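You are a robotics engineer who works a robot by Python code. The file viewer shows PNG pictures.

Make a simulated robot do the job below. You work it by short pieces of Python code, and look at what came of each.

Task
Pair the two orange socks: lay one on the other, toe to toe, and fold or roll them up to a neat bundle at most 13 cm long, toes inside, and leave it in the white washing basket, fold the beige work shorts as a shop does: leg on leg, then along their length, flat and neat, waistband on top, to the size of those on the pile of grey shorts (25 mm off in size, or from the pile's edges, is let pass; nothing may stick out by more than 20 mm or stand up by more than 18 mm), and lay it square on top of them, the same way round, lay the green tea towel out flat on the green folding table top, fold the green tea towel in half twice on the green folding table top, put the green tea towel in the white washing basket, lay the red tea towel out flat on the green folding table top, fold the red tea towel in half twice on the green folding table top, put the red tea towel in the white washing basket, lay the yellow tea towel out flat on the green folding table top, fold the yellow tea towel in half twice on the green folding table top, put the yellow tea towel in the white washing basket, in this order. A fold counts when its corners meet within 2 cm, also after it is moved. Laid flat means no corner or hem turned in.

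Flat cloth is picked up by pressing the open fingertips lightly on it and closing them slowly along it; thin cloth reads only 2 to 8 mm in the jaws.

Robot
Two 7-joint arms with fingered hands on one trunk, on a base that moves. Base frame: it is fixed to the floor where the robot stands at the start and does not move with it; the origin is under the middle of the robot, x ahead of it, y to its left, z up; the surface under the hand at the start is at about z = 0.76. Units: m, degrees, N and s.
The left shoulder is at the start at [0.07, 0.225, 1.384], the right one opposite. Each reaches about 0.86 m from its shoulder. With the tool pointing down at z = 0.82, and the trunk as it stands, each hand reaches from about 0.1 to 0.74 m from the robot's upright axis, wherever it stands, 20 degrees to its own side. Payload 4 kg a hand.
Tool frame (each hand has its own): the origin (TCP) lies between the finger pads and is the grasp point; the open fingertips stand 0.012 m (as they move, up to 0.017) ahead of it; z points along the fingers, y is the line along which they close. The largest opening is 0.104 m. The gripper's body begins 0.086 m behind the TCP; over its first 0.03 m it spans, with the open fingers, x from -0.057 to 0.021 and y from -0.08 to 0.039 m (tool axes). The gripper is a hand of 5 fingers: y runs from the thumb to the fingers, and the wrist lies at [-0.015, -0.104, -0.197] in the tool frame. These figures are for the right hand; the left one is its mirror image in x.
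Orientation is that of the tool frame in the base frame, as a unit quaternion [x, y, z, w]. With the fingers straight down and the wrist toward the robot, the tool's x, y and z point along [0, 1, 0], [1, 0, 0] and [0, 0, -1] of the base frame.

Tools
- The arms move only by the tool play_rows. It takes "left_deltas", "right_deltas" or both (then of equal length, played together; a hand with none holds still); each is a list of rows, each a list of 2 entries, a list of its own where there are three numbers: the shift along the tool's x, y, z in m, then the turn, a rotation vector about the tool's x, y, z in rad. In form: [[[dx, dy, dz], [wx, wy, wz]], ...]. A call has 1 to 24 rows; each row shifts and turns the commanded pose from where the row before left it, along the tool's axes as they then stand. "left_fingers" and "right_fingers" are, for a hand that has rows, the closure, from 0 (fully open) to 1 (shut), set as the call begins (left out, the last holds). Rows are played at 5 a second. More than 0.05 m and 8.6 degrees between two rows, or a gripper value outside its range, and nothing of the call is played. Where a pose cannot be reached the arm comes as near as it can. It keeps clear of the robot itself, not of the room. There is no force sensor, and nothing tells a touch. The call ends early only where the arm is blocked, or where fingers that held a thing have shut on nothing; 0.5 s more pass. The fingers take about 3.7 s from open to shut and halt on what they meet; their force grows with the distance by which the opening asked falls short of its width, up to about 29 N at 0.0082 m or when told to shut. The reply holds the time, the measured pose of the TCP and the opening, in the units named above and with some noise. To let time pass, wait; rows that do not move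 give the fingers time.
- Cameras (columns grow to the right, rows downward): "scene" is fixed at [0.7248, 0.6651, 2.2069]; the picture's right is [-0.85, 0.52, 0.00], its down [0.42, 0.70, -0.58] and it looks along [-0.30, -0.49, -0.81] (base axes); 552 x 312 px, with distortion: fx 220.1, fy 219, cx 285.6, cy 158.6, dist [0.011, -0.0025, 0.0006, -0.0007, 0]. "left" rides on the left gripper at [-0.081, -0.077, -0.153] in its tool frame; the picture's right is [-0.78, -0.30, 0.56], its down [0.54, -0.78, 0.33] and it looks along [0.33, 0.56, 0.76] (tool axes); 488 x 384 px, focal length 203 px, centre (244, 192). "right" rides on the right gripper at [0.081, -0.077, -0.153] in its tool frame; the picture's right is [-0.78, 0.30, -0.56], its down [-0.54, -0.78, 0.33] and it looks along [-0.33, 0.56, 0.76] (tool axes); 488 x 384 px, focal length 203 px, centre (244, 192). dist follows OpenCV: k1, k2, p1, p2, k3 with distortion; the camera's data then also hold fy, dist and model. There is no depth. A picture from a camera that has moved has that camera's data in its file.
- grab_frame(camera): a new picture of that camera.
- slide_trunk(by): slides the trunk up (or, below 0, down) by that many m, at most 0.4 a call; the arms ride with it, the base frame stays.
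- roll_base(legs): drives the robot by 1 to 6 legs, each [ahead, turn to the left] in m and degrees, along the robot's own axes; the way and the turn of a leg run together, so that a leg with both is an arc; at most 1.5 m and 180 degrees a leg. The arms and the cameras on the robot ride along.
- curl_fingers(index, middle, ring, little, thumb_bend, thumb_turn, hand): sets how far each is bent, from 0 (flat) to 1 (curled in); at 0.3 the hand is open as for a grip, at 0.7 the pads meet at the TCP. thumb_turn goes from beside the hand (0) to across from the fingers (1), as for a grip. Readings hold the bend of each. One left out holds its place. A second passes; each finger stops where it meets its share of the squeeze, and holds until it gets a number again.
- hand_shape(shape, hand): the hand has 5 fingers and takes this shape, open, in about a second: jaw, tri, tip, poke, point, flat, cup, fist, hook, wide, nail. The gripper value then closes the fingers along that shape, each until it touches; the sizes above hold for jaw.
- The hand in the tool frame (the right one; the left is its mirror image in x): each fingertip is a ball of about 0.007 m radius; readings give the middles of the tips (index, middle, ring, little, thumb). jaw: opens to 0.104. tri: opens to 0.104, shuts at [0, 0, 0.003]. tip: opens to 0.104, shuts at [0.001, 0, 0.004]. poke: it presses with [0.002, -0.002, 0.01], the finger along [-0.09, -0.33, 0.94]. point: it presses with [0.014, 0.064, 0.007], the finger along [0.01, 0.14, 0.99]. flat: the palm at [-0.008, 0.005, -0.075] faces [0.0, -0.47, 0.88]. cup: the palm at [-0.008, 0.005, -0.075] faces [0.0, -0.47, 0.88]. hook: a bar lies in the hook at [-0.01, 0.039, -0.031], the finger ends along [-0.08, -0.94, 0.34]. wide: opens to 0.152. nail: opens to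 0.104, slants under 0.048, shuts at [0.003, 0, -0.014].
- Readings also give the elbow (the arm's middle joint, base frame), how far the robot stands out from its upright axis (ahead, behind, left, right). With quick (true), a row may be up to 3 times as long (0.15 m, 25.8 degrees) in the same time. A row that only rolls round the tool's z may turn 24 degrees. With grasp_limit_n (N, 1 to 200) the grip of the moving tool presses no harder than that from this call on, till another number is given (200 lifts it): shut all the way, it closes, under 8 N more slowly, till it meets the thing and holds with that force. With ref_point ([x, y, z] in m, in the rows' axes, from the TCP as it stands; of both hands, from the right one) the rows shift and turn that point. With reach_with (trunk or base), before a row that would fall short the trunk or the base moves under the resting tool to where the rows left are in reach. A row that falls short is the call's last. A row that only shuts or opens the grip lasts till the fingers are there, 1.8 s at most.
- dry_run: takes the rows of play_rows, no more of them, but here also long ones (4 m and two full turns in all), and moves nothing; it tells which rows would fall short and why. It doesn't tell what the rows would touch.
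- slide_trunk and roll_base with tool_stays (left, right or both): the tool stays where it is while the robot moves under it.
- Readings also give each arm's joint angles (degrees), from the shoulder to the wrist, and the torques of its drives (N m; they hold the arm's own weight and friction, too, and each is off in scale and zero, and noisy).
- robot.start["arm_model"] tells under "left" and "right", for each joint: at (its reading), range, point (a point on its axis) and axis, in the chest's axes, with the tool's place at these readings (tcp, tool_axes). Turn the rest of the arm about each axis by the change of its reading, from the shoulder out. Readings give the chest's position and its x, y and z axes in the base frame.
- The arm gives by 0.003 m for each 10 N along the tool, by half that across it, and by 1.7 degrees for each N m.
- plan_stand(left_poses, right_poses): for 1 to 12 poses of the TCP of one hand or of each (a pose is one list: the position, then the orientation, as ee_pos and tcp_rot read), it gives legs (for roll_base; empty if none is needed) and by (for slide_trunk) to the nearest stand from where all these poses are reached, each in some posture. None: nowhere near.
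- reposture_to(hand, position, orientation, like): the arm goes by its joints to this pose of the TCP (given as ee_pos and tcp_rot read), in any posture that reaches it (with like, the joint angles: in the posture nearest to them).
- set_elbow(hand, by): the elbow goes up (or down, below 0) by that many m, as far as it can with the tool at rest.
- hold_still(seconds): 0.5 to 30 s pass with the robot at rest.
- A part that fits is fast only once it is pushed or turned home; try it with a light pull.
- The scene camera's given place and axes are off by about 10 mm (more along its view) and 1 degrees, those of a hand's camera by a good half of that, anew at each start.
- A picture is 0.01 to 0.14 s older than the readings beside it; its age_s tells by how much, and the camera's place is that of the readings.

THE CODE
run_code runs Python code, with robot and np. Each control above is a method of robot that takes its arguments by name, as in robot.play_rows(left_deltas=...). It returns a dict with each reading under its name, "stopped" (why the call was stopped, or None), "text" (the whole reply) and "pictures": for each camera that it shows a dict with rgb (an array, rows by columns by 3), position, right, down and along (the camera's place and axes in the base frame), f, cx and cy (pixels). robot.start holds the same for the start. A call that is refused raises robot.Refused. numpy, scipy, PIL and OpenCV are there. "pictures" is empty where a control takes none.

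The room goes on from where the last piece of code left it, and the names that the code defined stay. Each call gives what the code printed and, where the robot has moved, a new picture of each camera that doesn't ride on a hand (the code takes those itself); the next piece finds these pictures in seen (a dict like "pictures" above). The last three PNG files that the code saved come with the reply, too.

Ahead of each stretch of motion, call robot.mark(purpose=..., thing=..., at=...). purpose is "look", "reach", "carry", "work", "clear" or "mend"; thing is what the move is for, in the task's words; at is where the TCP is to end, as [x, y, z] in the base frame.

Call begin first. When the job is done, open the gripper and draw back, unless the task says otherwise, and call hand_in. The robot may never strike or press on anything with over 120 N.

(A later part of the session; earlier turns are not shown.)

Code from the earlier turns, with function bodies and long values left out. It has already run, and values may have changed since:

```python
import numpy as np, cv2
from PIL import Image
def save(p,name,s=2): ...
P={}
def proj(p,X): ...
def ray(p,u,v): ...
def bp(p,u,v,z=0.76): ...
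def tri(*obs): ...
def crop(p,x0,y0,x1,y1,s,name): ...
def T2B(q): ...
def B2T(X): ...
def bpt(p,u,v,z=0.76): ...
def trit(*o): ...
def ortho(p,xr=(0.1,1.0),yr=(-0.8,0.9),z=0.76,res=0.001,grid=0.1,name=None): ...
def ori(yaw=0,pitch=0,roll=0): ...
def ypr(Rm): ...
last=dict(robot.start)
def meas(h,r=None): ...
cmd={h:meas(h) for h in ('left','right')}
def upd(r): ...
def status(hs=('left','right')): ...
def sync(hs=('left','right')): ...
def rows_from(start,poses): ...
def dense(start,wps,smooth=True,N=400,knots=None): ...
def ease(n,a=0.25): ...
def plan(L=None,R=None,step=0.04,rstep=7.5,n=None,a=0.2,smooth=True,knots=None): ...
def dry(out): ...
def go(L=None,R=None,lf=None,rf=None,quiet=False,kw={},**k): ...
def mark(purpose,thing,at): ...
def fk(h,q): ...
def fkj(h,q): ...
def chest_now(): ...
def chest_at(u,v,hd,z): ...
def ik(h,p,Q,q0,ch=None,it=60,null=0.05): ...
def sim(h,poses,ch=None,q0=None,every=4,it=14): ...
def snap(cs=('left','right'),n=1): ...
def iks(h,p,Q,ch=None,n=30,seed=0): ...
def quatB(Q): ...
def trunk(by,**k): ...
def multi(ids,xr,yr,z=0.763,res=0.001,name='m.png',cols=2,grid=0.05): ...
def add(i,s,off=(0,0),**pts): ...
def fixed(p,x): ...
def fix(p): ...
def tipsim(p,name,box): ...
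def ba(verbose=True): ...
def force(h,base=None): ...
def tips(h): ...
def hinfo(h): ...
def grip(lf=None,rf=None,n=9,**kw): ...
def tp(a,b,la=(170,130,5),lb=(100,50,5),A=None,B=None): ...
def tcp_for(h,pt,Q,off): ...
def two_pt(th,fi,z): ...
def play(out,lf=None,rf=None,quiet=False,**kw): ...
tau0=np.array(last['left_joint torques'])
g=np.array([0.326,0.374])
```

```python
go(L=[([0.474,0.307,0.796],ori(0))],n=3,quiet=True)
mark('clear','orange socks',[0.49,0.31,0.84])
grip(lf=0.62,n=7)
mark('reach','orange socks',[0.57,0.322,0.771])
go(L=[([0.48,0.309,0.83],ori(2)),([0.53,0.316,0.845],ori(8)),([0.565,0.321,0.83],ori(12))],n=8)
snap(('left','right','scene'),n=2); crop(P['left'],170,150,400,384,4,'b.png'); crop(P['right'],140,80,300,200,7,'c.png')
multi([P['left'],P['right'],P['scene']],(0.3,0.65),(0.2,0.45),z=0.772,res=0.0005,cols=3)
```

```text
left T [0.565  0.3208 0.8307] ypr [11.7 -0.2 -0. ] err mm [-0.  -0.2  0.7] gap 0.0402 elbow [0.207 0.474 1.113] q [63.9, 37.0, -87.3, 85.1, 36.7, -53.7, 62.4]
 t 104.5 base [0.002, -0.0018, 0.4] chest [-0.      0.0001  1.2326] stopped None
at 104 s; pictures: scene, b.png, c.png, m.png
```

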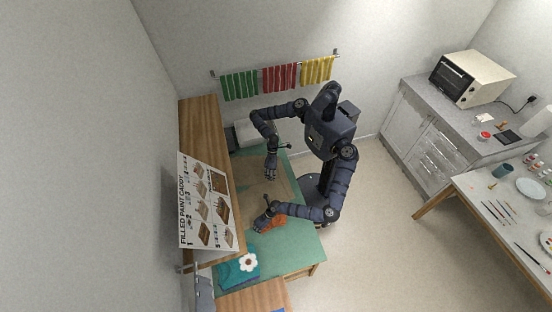

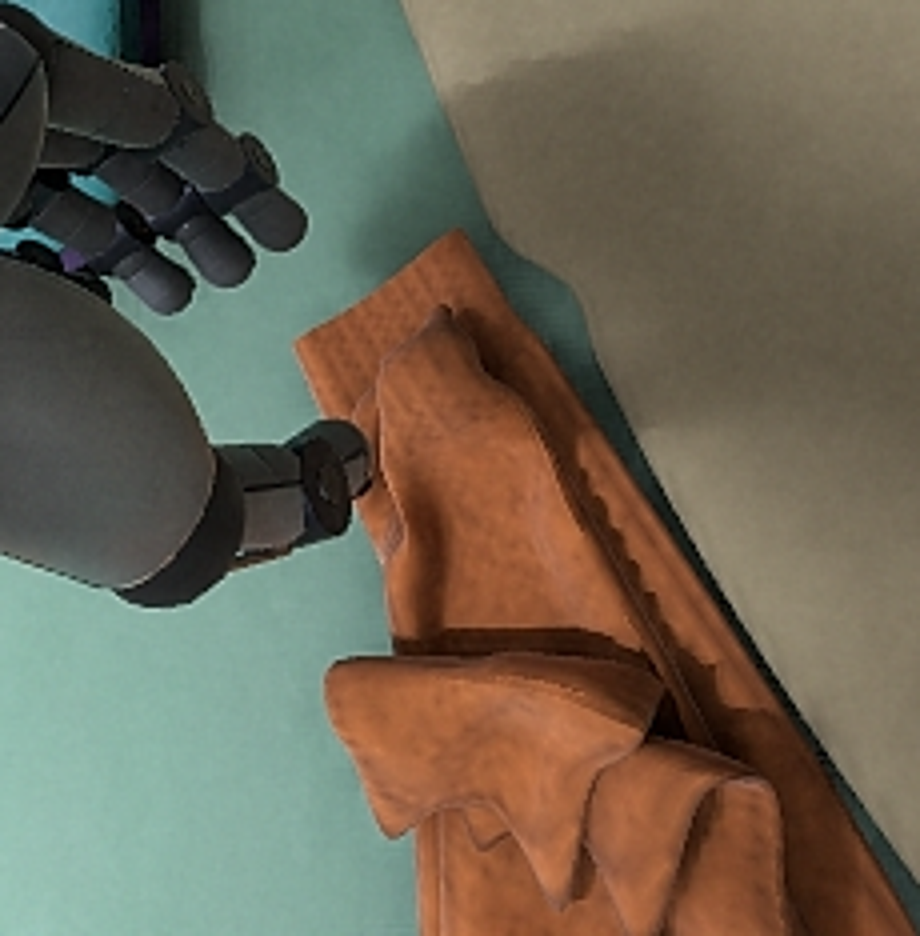

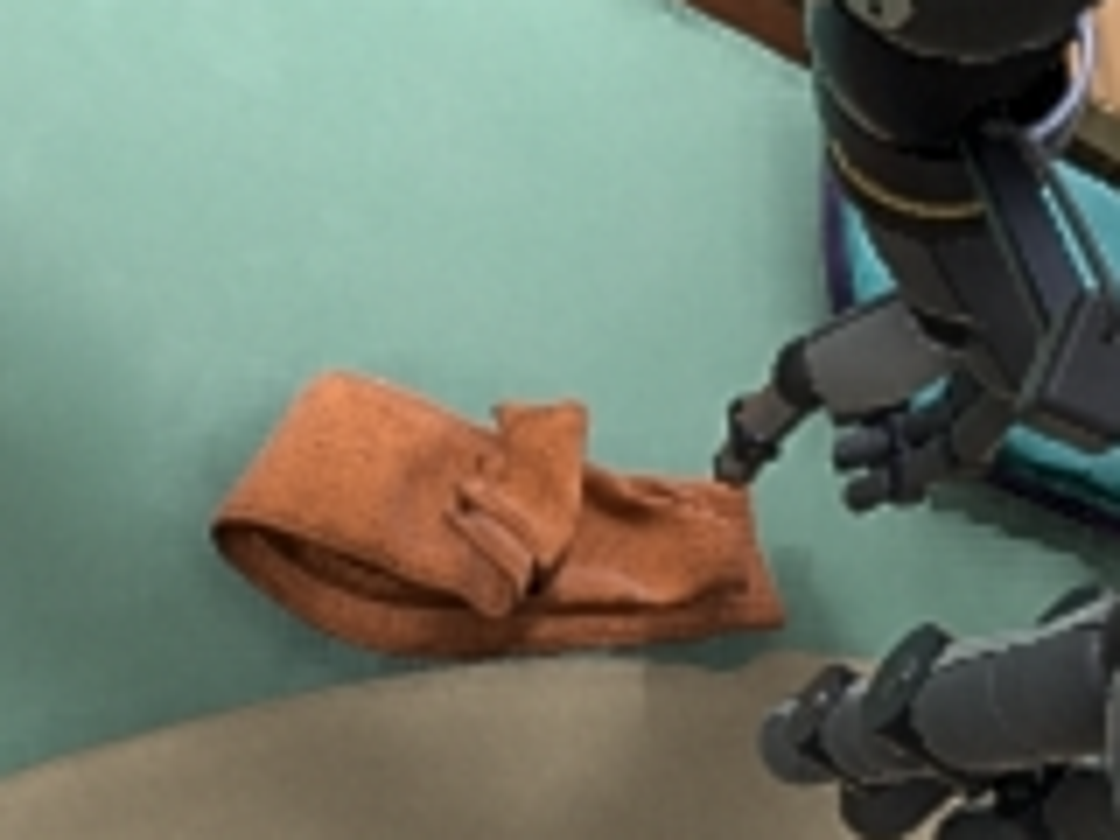

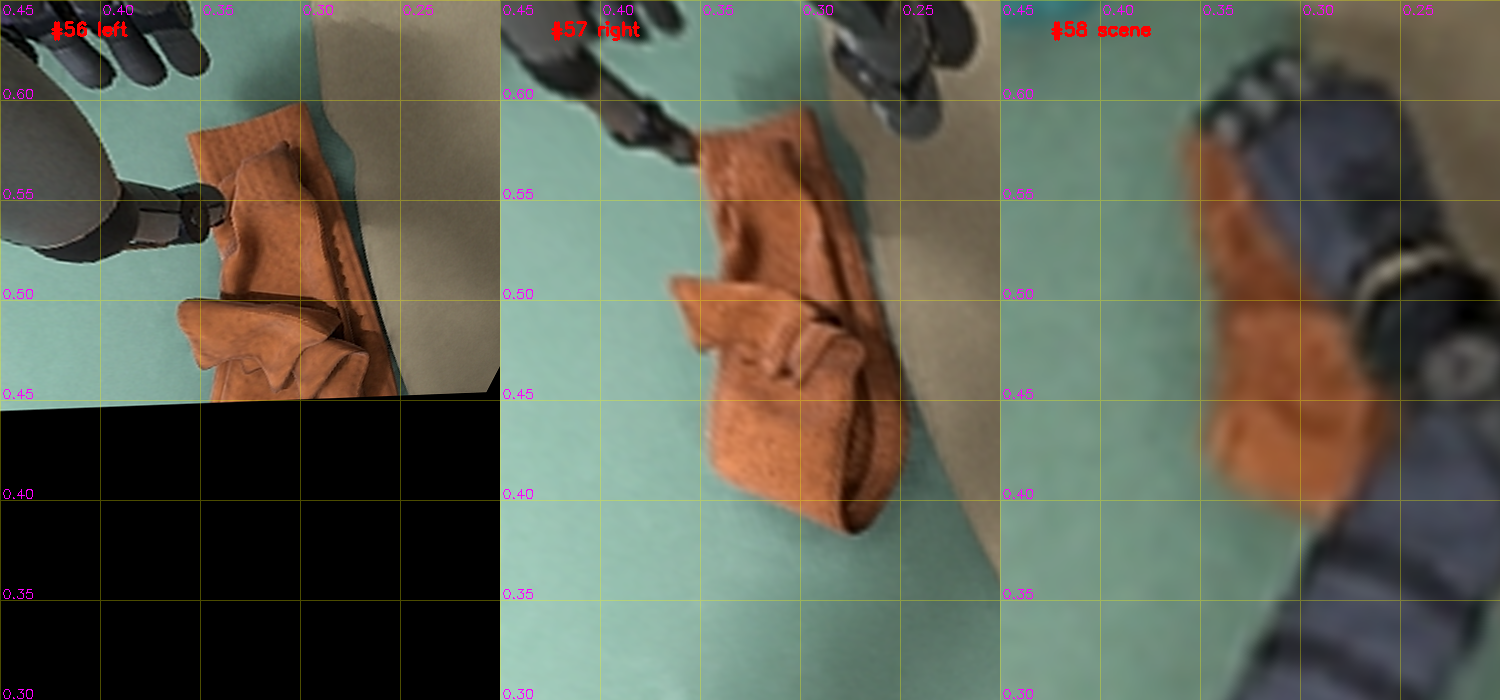

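```python
g=np.array([0.569,0.319])
go(L=[([*g,0.795],ori(12))],lf=0.68,n=4,quiet=True)
tau0=np.array(last['left_joint torques'])
go(L=[([*g,0.7715],None)],n=4,quiet=True); print(force('left',tau0)); 
grip(lf=1.0,n=7); hinfo('left')
mark('work','orange socks',[0.44,0.305,0.81])
go(L=[([0.563,0.318,0.795],ori(12)),([0.545,0.315,0.815],ori(11))],n=5)
snap(('left','right'),n=2); crop(P['left'],170,150,400,384,4,'b.png'); crop(P['right'],140,80,300,200,7,'c.png')
```

```text
[ 4.4459 -0.4858 -7.3921]
left tips tool [[-0.0062, 0.0005, 0.0027], [0.012, -0.0009, 0.0039], [0.0265, -0.0002, 0.0011], [0.043, 0.0024, -0.0126], [-0.0003, -0.0143, 0.0027]] bend [0.71, 0.72, 0.72, 0.72, 0.64, 1.0] 
   tip bottom z [0.7647 0.7635 0.7663 0.78   0.7647] tau [15.99, 2.7, 5.61, 1.33, -0.43, 0.2, 0.02]
left T [0.5449 0.315  0.8159] ypr [11.2  0.1  0.1] err mm [-0.1  0.   0.9] gap 0.0 elbow [0.198 0.48  1.107] q [62.5, 38.7, -89.0, 88.8, 33.2, -53.5, 66.2]
 t 111.1 base [0.002, -0.0018, 0.4] chest [-0.0001 -0.      1.2312] stopped None
at 111 s; pictures: scene, b.png, c.png
```

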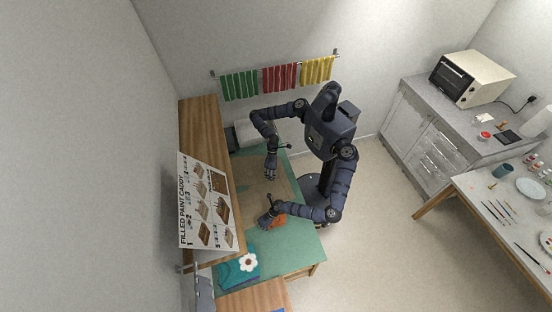

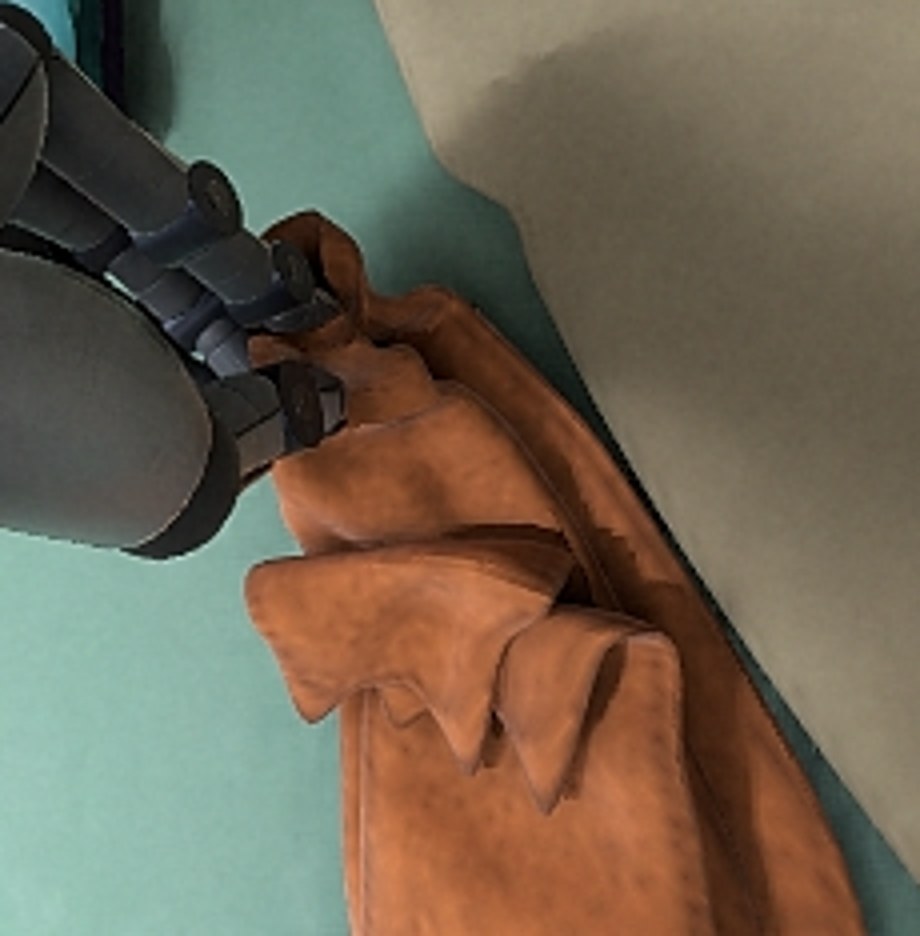

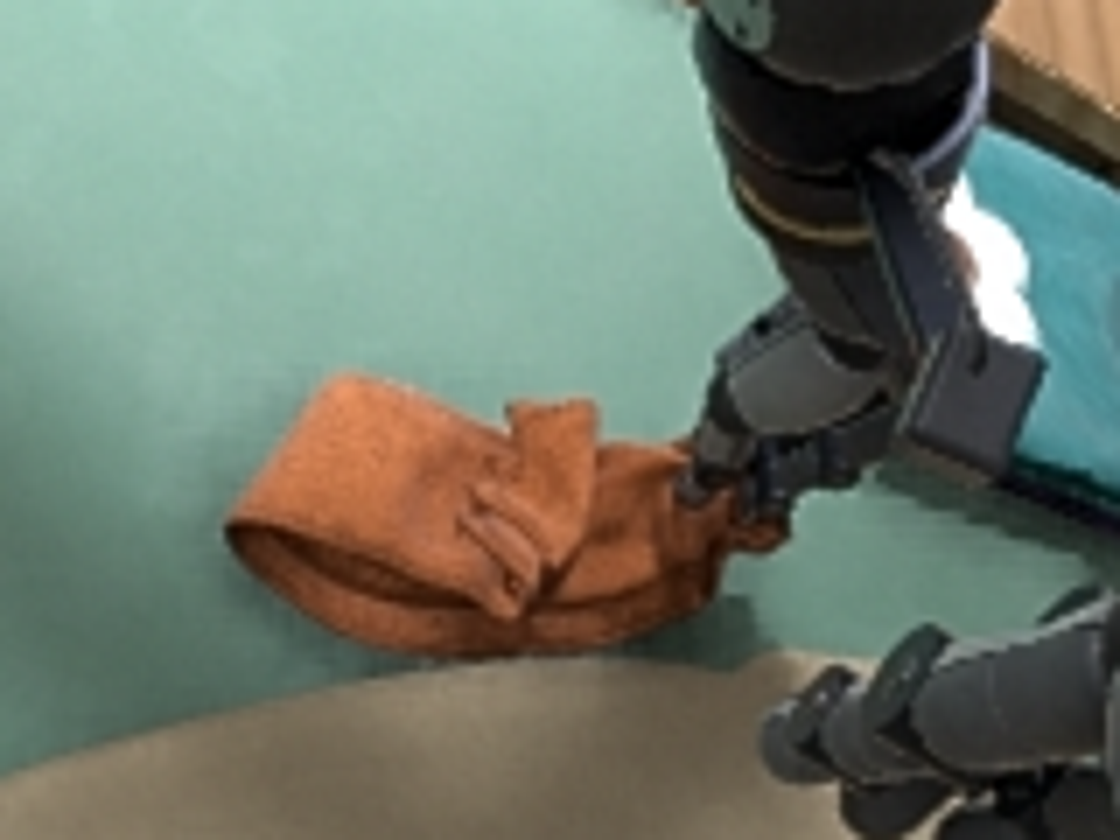

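```python
go(L=[([0.505,0.312,0.832],ori(8)),([0.465,0.309,0.828],ori(4)),([0.44,0.309,0.815],ori(0))],n=12,a=0.15)
snap(('left','right'),n=2); crop(P['left'],170,150,400,384,4,'b.png'); crop(P['right'],140,80,300,200,7,'c.png')
multi([P['left'],P['right']],(0.3,0.65),(0.2,0.45),z=0.78,res=0.0005,cols=2)
```

```text
left T [0.4405 0.3092 0.8157] ypr [-0.2  0.2 -0.1] err mm [0.5 0.2 0.7] gap 0.0 elbow [0.124 0.526 1.12 ] q [58.3, 53.7, -91.8, 110.0, 26.9, -49.7, 64.7]
 t 113.9 base [0.002, -0.0018, 0.4] chest [0.0002 0.0001 1.2312] stopped None
at 114 s; pictures: scene, b.png, c.png, m.png
```

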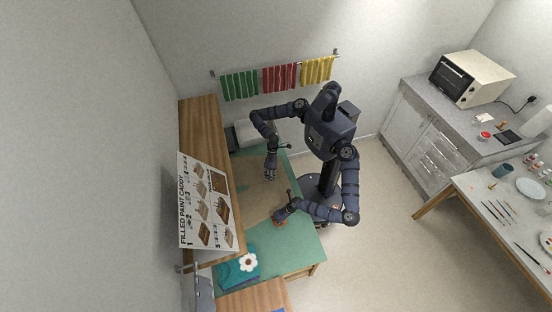

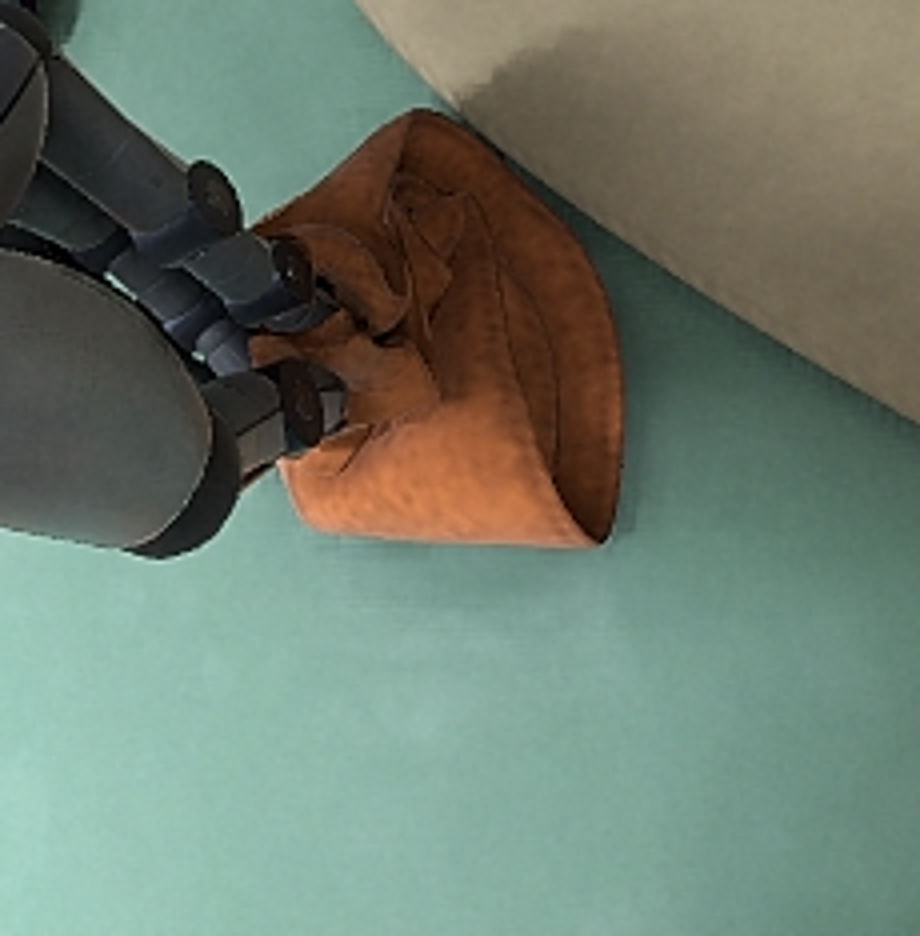

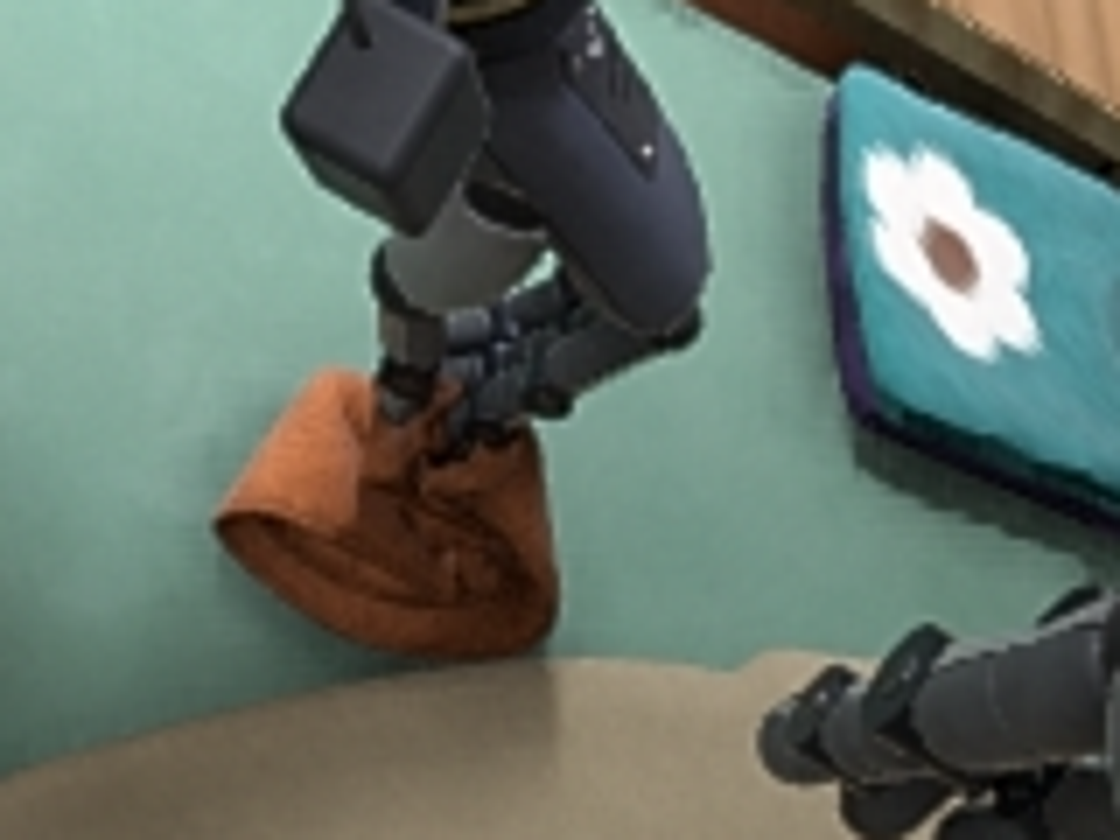

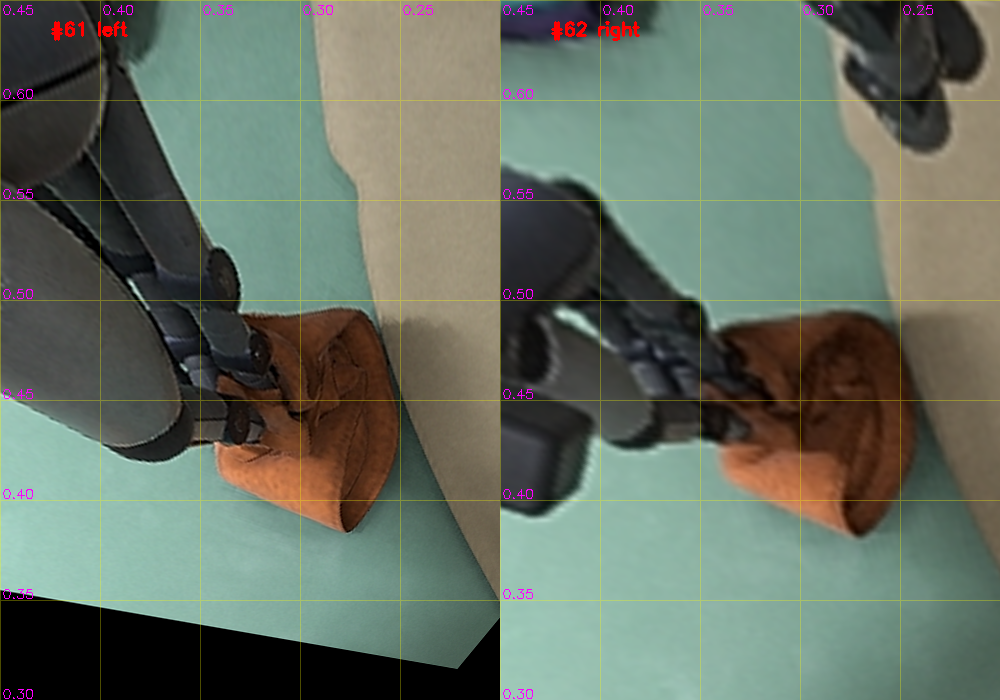

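```python
go(L=[([0.424,0.302,0.801],ori(-3))],n=5,quiet=True)
mark('clear','orange socks',[0.40,0.33,0.87])
grip(lf=0.62,n=7)
go(L=[([0.421,0.304,0.825],ori(-3)),([0.41,0.32,0.86],ori(-5))],n=6)
snap(('left','right'),n=2); crop(P['left'],220,170,400,350,5,'b.png'); crop(P['right'],150,100,260,190,10,'c.png')
multi([P['left'],P['right']],(0.3,0.55),(0.2,0.45),z=0.785,res=0.0004,cols=2)
```

```text
left T [0.4103 0.3205 0.8602] ypr [-4.7  0.3  0.1] err mm [0.3 0.5 0.2] gap 0.0408 elbow [0.091 0.546 1.153] q [63.0, 62.0, -92.7, 119.1, 32.7, -48.9, 58.4]
 t 122.2 base [0.002, -0.0018, 0.4] chest [0.0003 0.0002 1.2324] stopped None
at 122 s; pictures: scene, b.png, c.png, m.png
```

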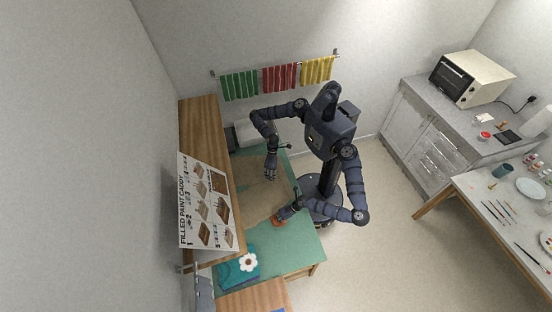

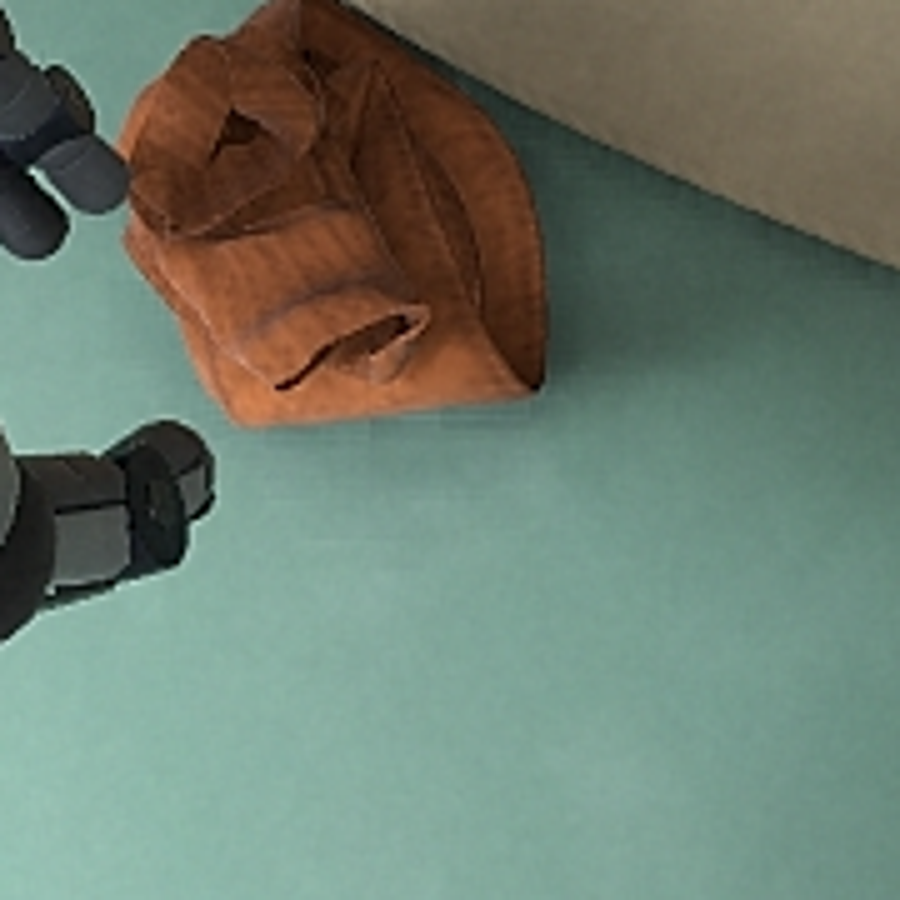

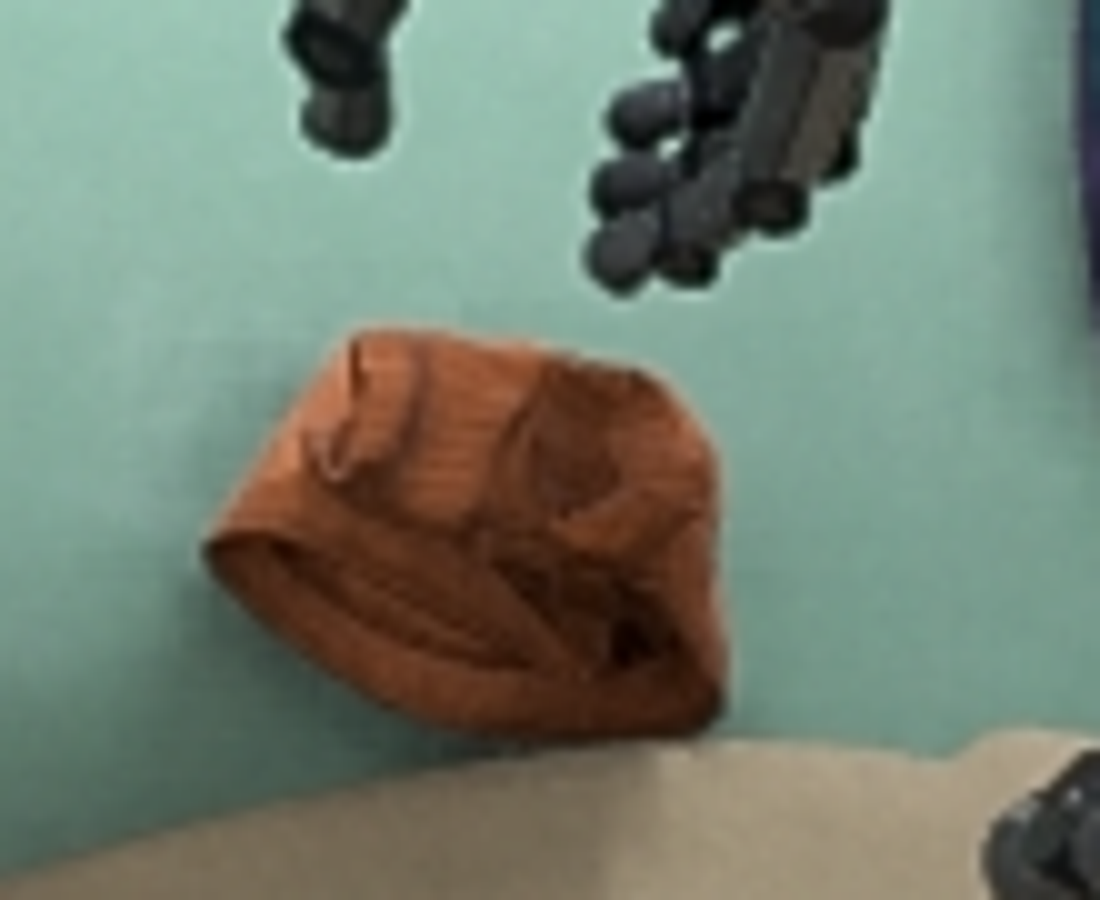

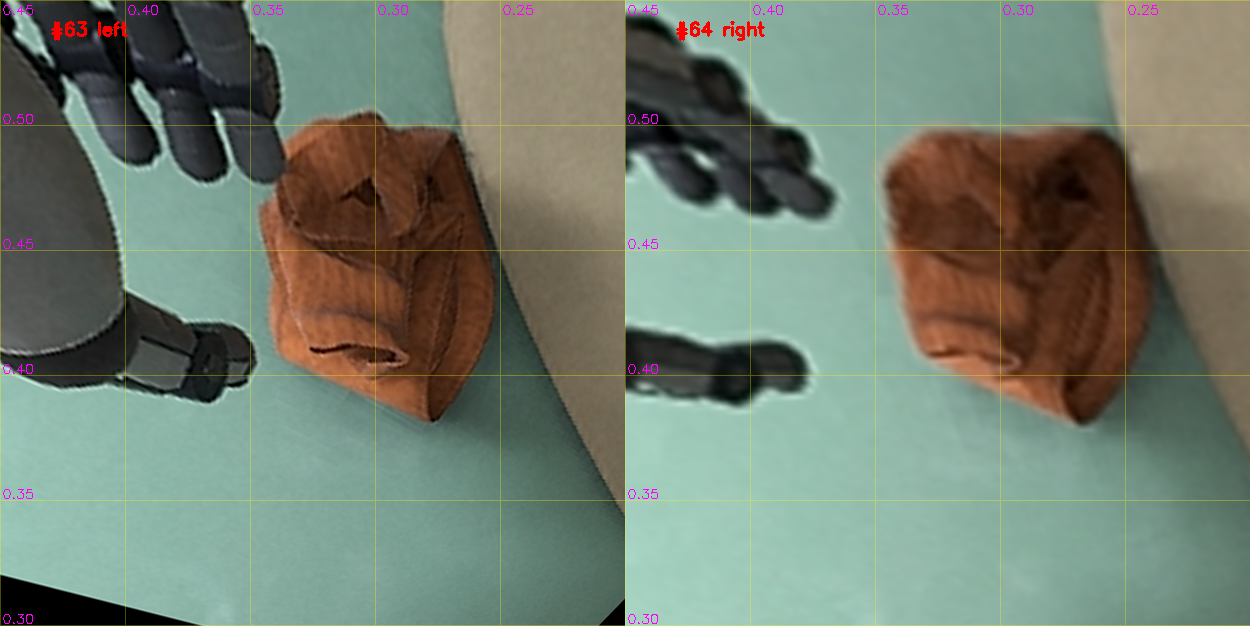

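```python
la=(220,170,5); lb=(150,100,10)
print(tp((277,387),(355,340),la,lb)); print(tp((428,313),(335,475),la,lb)); print(tp((538,390),(205,548),la,lb))
print(tp((160,235),(545,365),la,lb)); print(tp((320,110),(620,555),la,lb));print(tp((205,38),(700,450),la,lb))
def enh(p,box,s,name,g=0.6):
    x0,y0,x1,y1=box; a=p['rgb'][y0:y1,x0:x1].astype(float)/255
    a=(a**g*255).astype(np.uint8); a=cv2.resize(a,None,fx=s,fy=s,interpolation=cv2.INTER_CUBIC)
    lab=cv2.cvtColor(a,cv2.COLOR_RGB2LAB); lab[...,0]=cv2.createCLAHE(3.0,(3,3)).apply(lab[...,0]); Image.fromarray(cv2.cvtColor(lab,cv2.COLOR_LAB2RGB)).save(name)
snap(('left','right'),n=6)
enh(P['left'],(235,155,340,265),9,'a.png'); enh(P['right'],(162,122,232,182),15,'b.png')
```

```text
(array([0.4062, 0.322 , 0.7947]), [0.0011, 0.0011])
(array([0.4019, 0.2849, 0.7976]), [0.0001, 0.0001])
(array([0.3852, 0.2794, 0.7664]), [0.0005, 0.0005])
(array([0.4481, 0.3272, 0.8025]), [0.0029, 0.0029])
(array([0.4605, 0.2821, 0.7981]), [0.0047, 0.0047])
(array([0.4631, 0.2867, 0.8382]), [0.0013, 0.0013])
at 122 s; pictures: a.png, b.png
```

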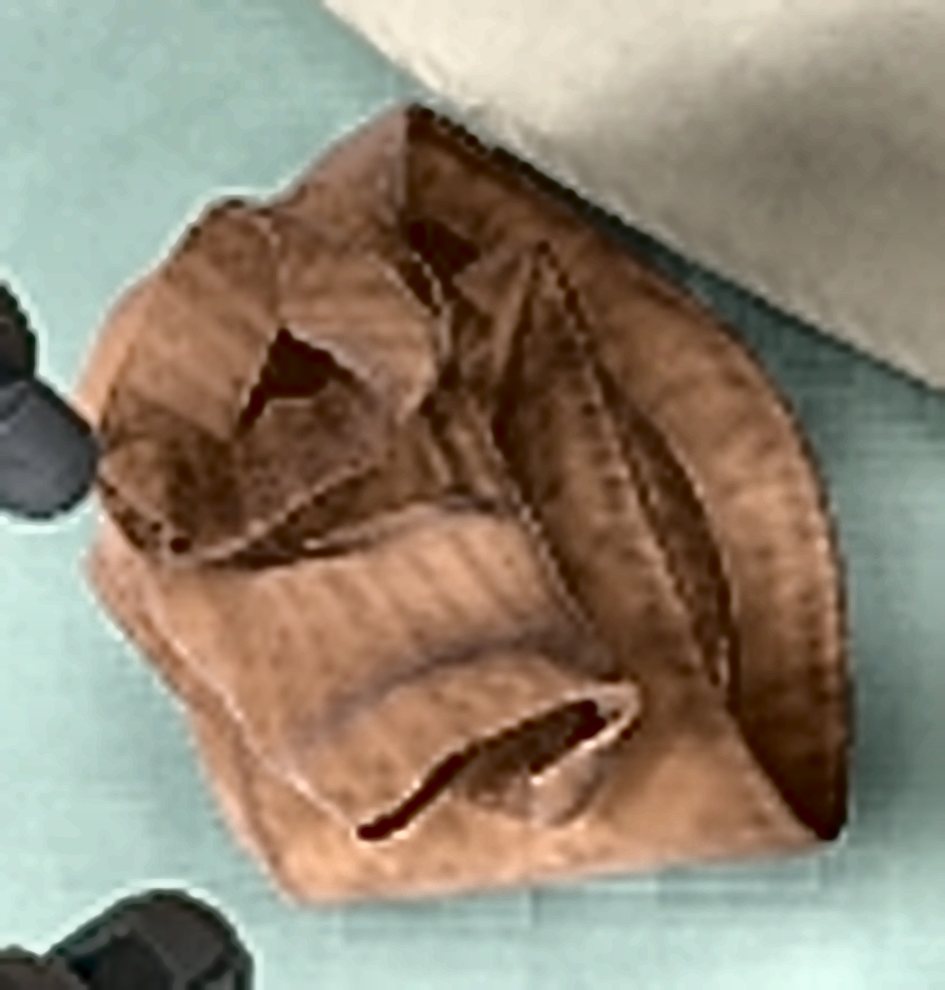

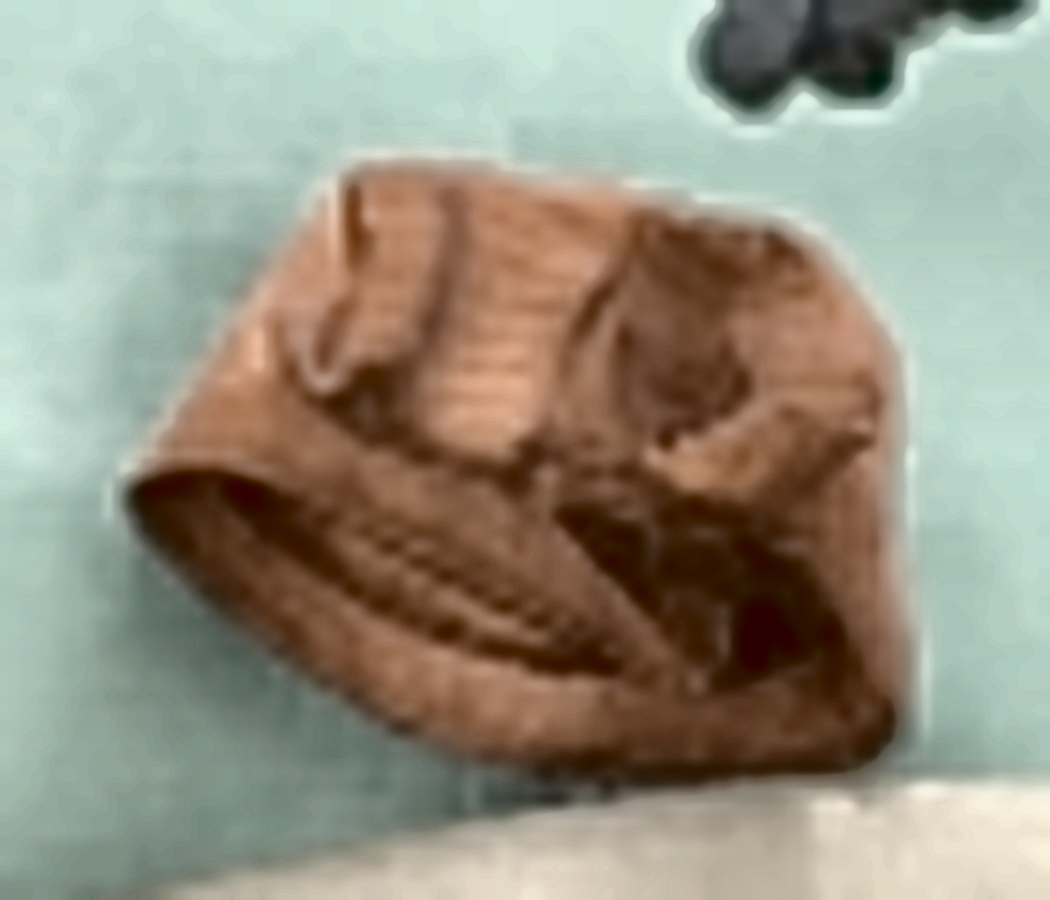

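```python
Q=ori(0,-15); off=[0.004,0.028,0.004]
mark('work','orange socks',tcp_for('left',[0.43,0.305,0.805],Q,off))
go(L=[(tcp_for('left',[0.495,0.307,0.84],Q,off),Q),(tcp_for('left',[0.51,0.305,0.815],Q,off),Q),(tcp_for('left',[0.495,0.305,0.803],Q,off),Q),(tcp_for('left',[0.455,0.304,0.802],Q,off),Q)],n=17,a=0.1,quiet=True)
snap(('left','right'),n=3); enh(P['left'],(200,150,340,290),7,'a.png'); enh(P['right'],(152,112,242,182),12,'b.png')
```

```text
at 126 s; pictures: scene, a.png, b.png
```

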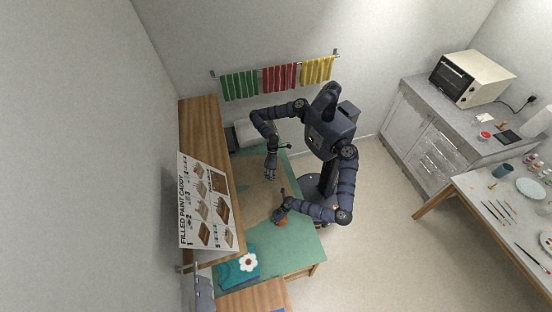

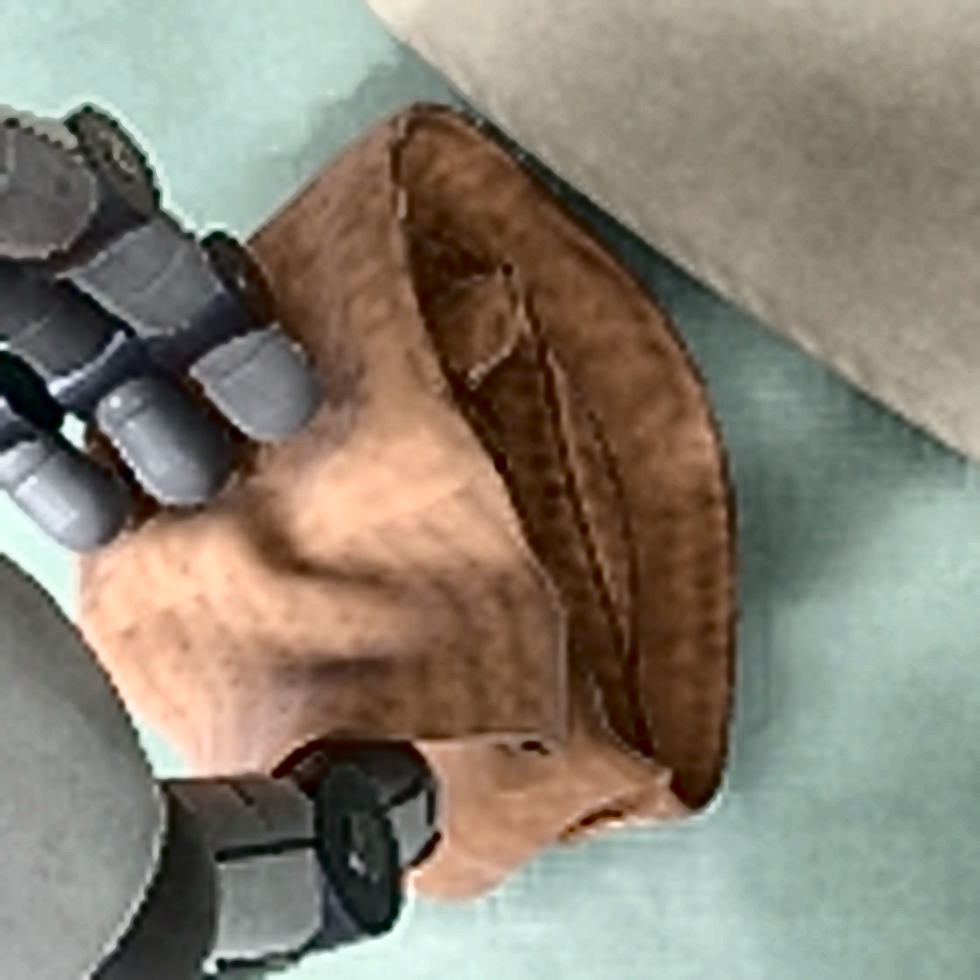

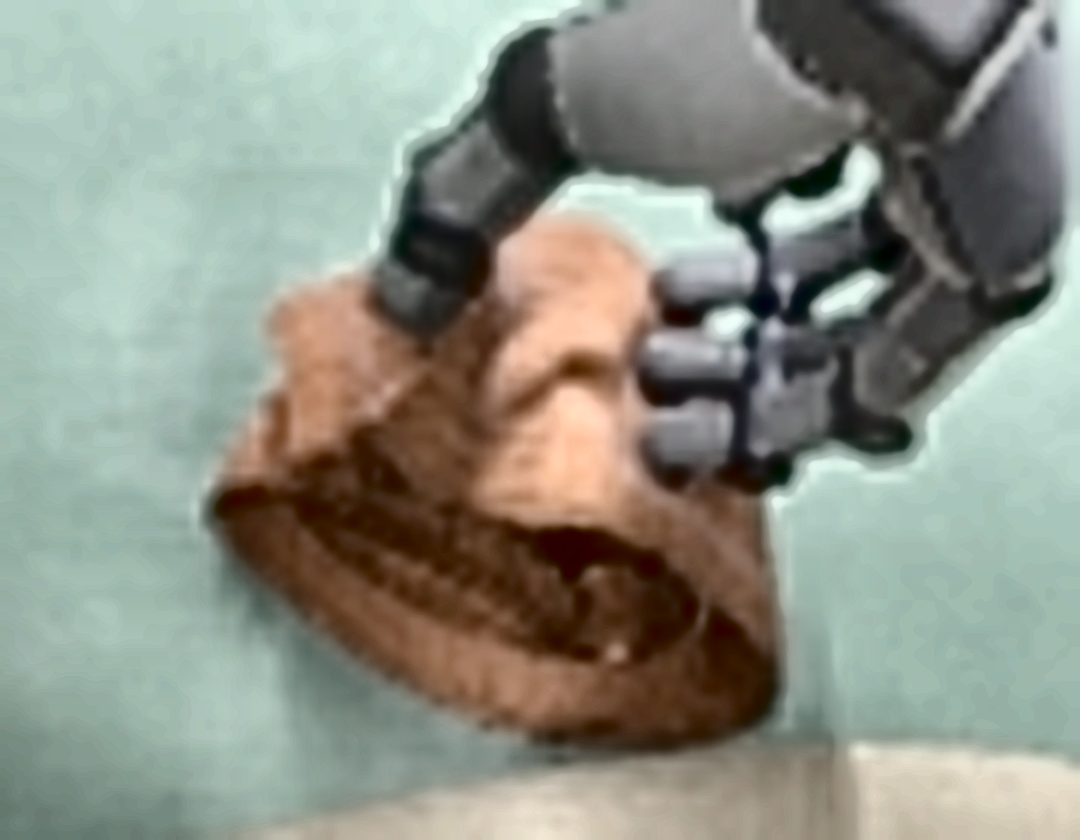

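```python
mark('reach','orange socks',[0.435,0.305,0.776])
p0=cmd['left'][0]
o=plan(L=[(p0+[-0.012,0.003,0.025],None),([0.43,0.40,0.90],ori(-35,0)),([0.50,0.50,0.93],ori(-85,0,10))],R=[([0.41,0.10,0.98],ori(70)),([0.42,0.17,0.94],ori(80)),([0.43,0.27,0.88],ori(88))],step=0.03,knots=[0,0.2,0.6,1])
r=dry(o); print(len(o['left']))
if 'every row' in r['text']:
    play(o,rf=0.08)
    snap(('left','right','scene'),n=3); save(P['left'],'left.png'); save(P['right'],'right.png')
    multi([P['left'],P['right'],P['scene']],(0.3,0.55),(0.2,0.4),z=0.78,res=0.0004,cols=3)
```

```text
every row is in reach
left fingertips at the last pose, as now bent (base frame): [[0.598, 0.336, 0.927], [0.615, 0.333, 0.929], [0.631, 0.33, 0.935], [0.642, 0.327, 0.95], [0.613, 0.389, 0.928]]
right fingertips at the last pose, as now bent (base frame): [[0.494, 0.213, 0.877], [0.51, 0.209, 0.876], [0.527, 0.204, 0.88], [0.54, 0.198, 0.899], [0.467, 0.099, 0.878]]
22
left T [0.5    0.5    0.9307] ypr [-84.8   0.2  10. ] err mm [-0.  -0.   0.7] gap 0.0408 elbow [0.176 0.516 1.175] q [75.0, 47.9, -81.3, 49.9, 122.9, -80.1, -107.3]
right T [0.4298 0.2699 0.8799] ypr [87.9  0.1  0. ] err mm [-0.2 -0.1 -0.1] gap 0.0964 elbow [ 0.412 -0.145  1.083] q [62.6, 6.4, -82.1, 82.4, 62.1, -53.5, 0.5]
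 t 131.0 base [0.002, -0.0018, 0.4] chest [0.0002 0.0001 1.2328] stopped None
at 131 s; pictures: scene, left.png, right.png, m.png
```

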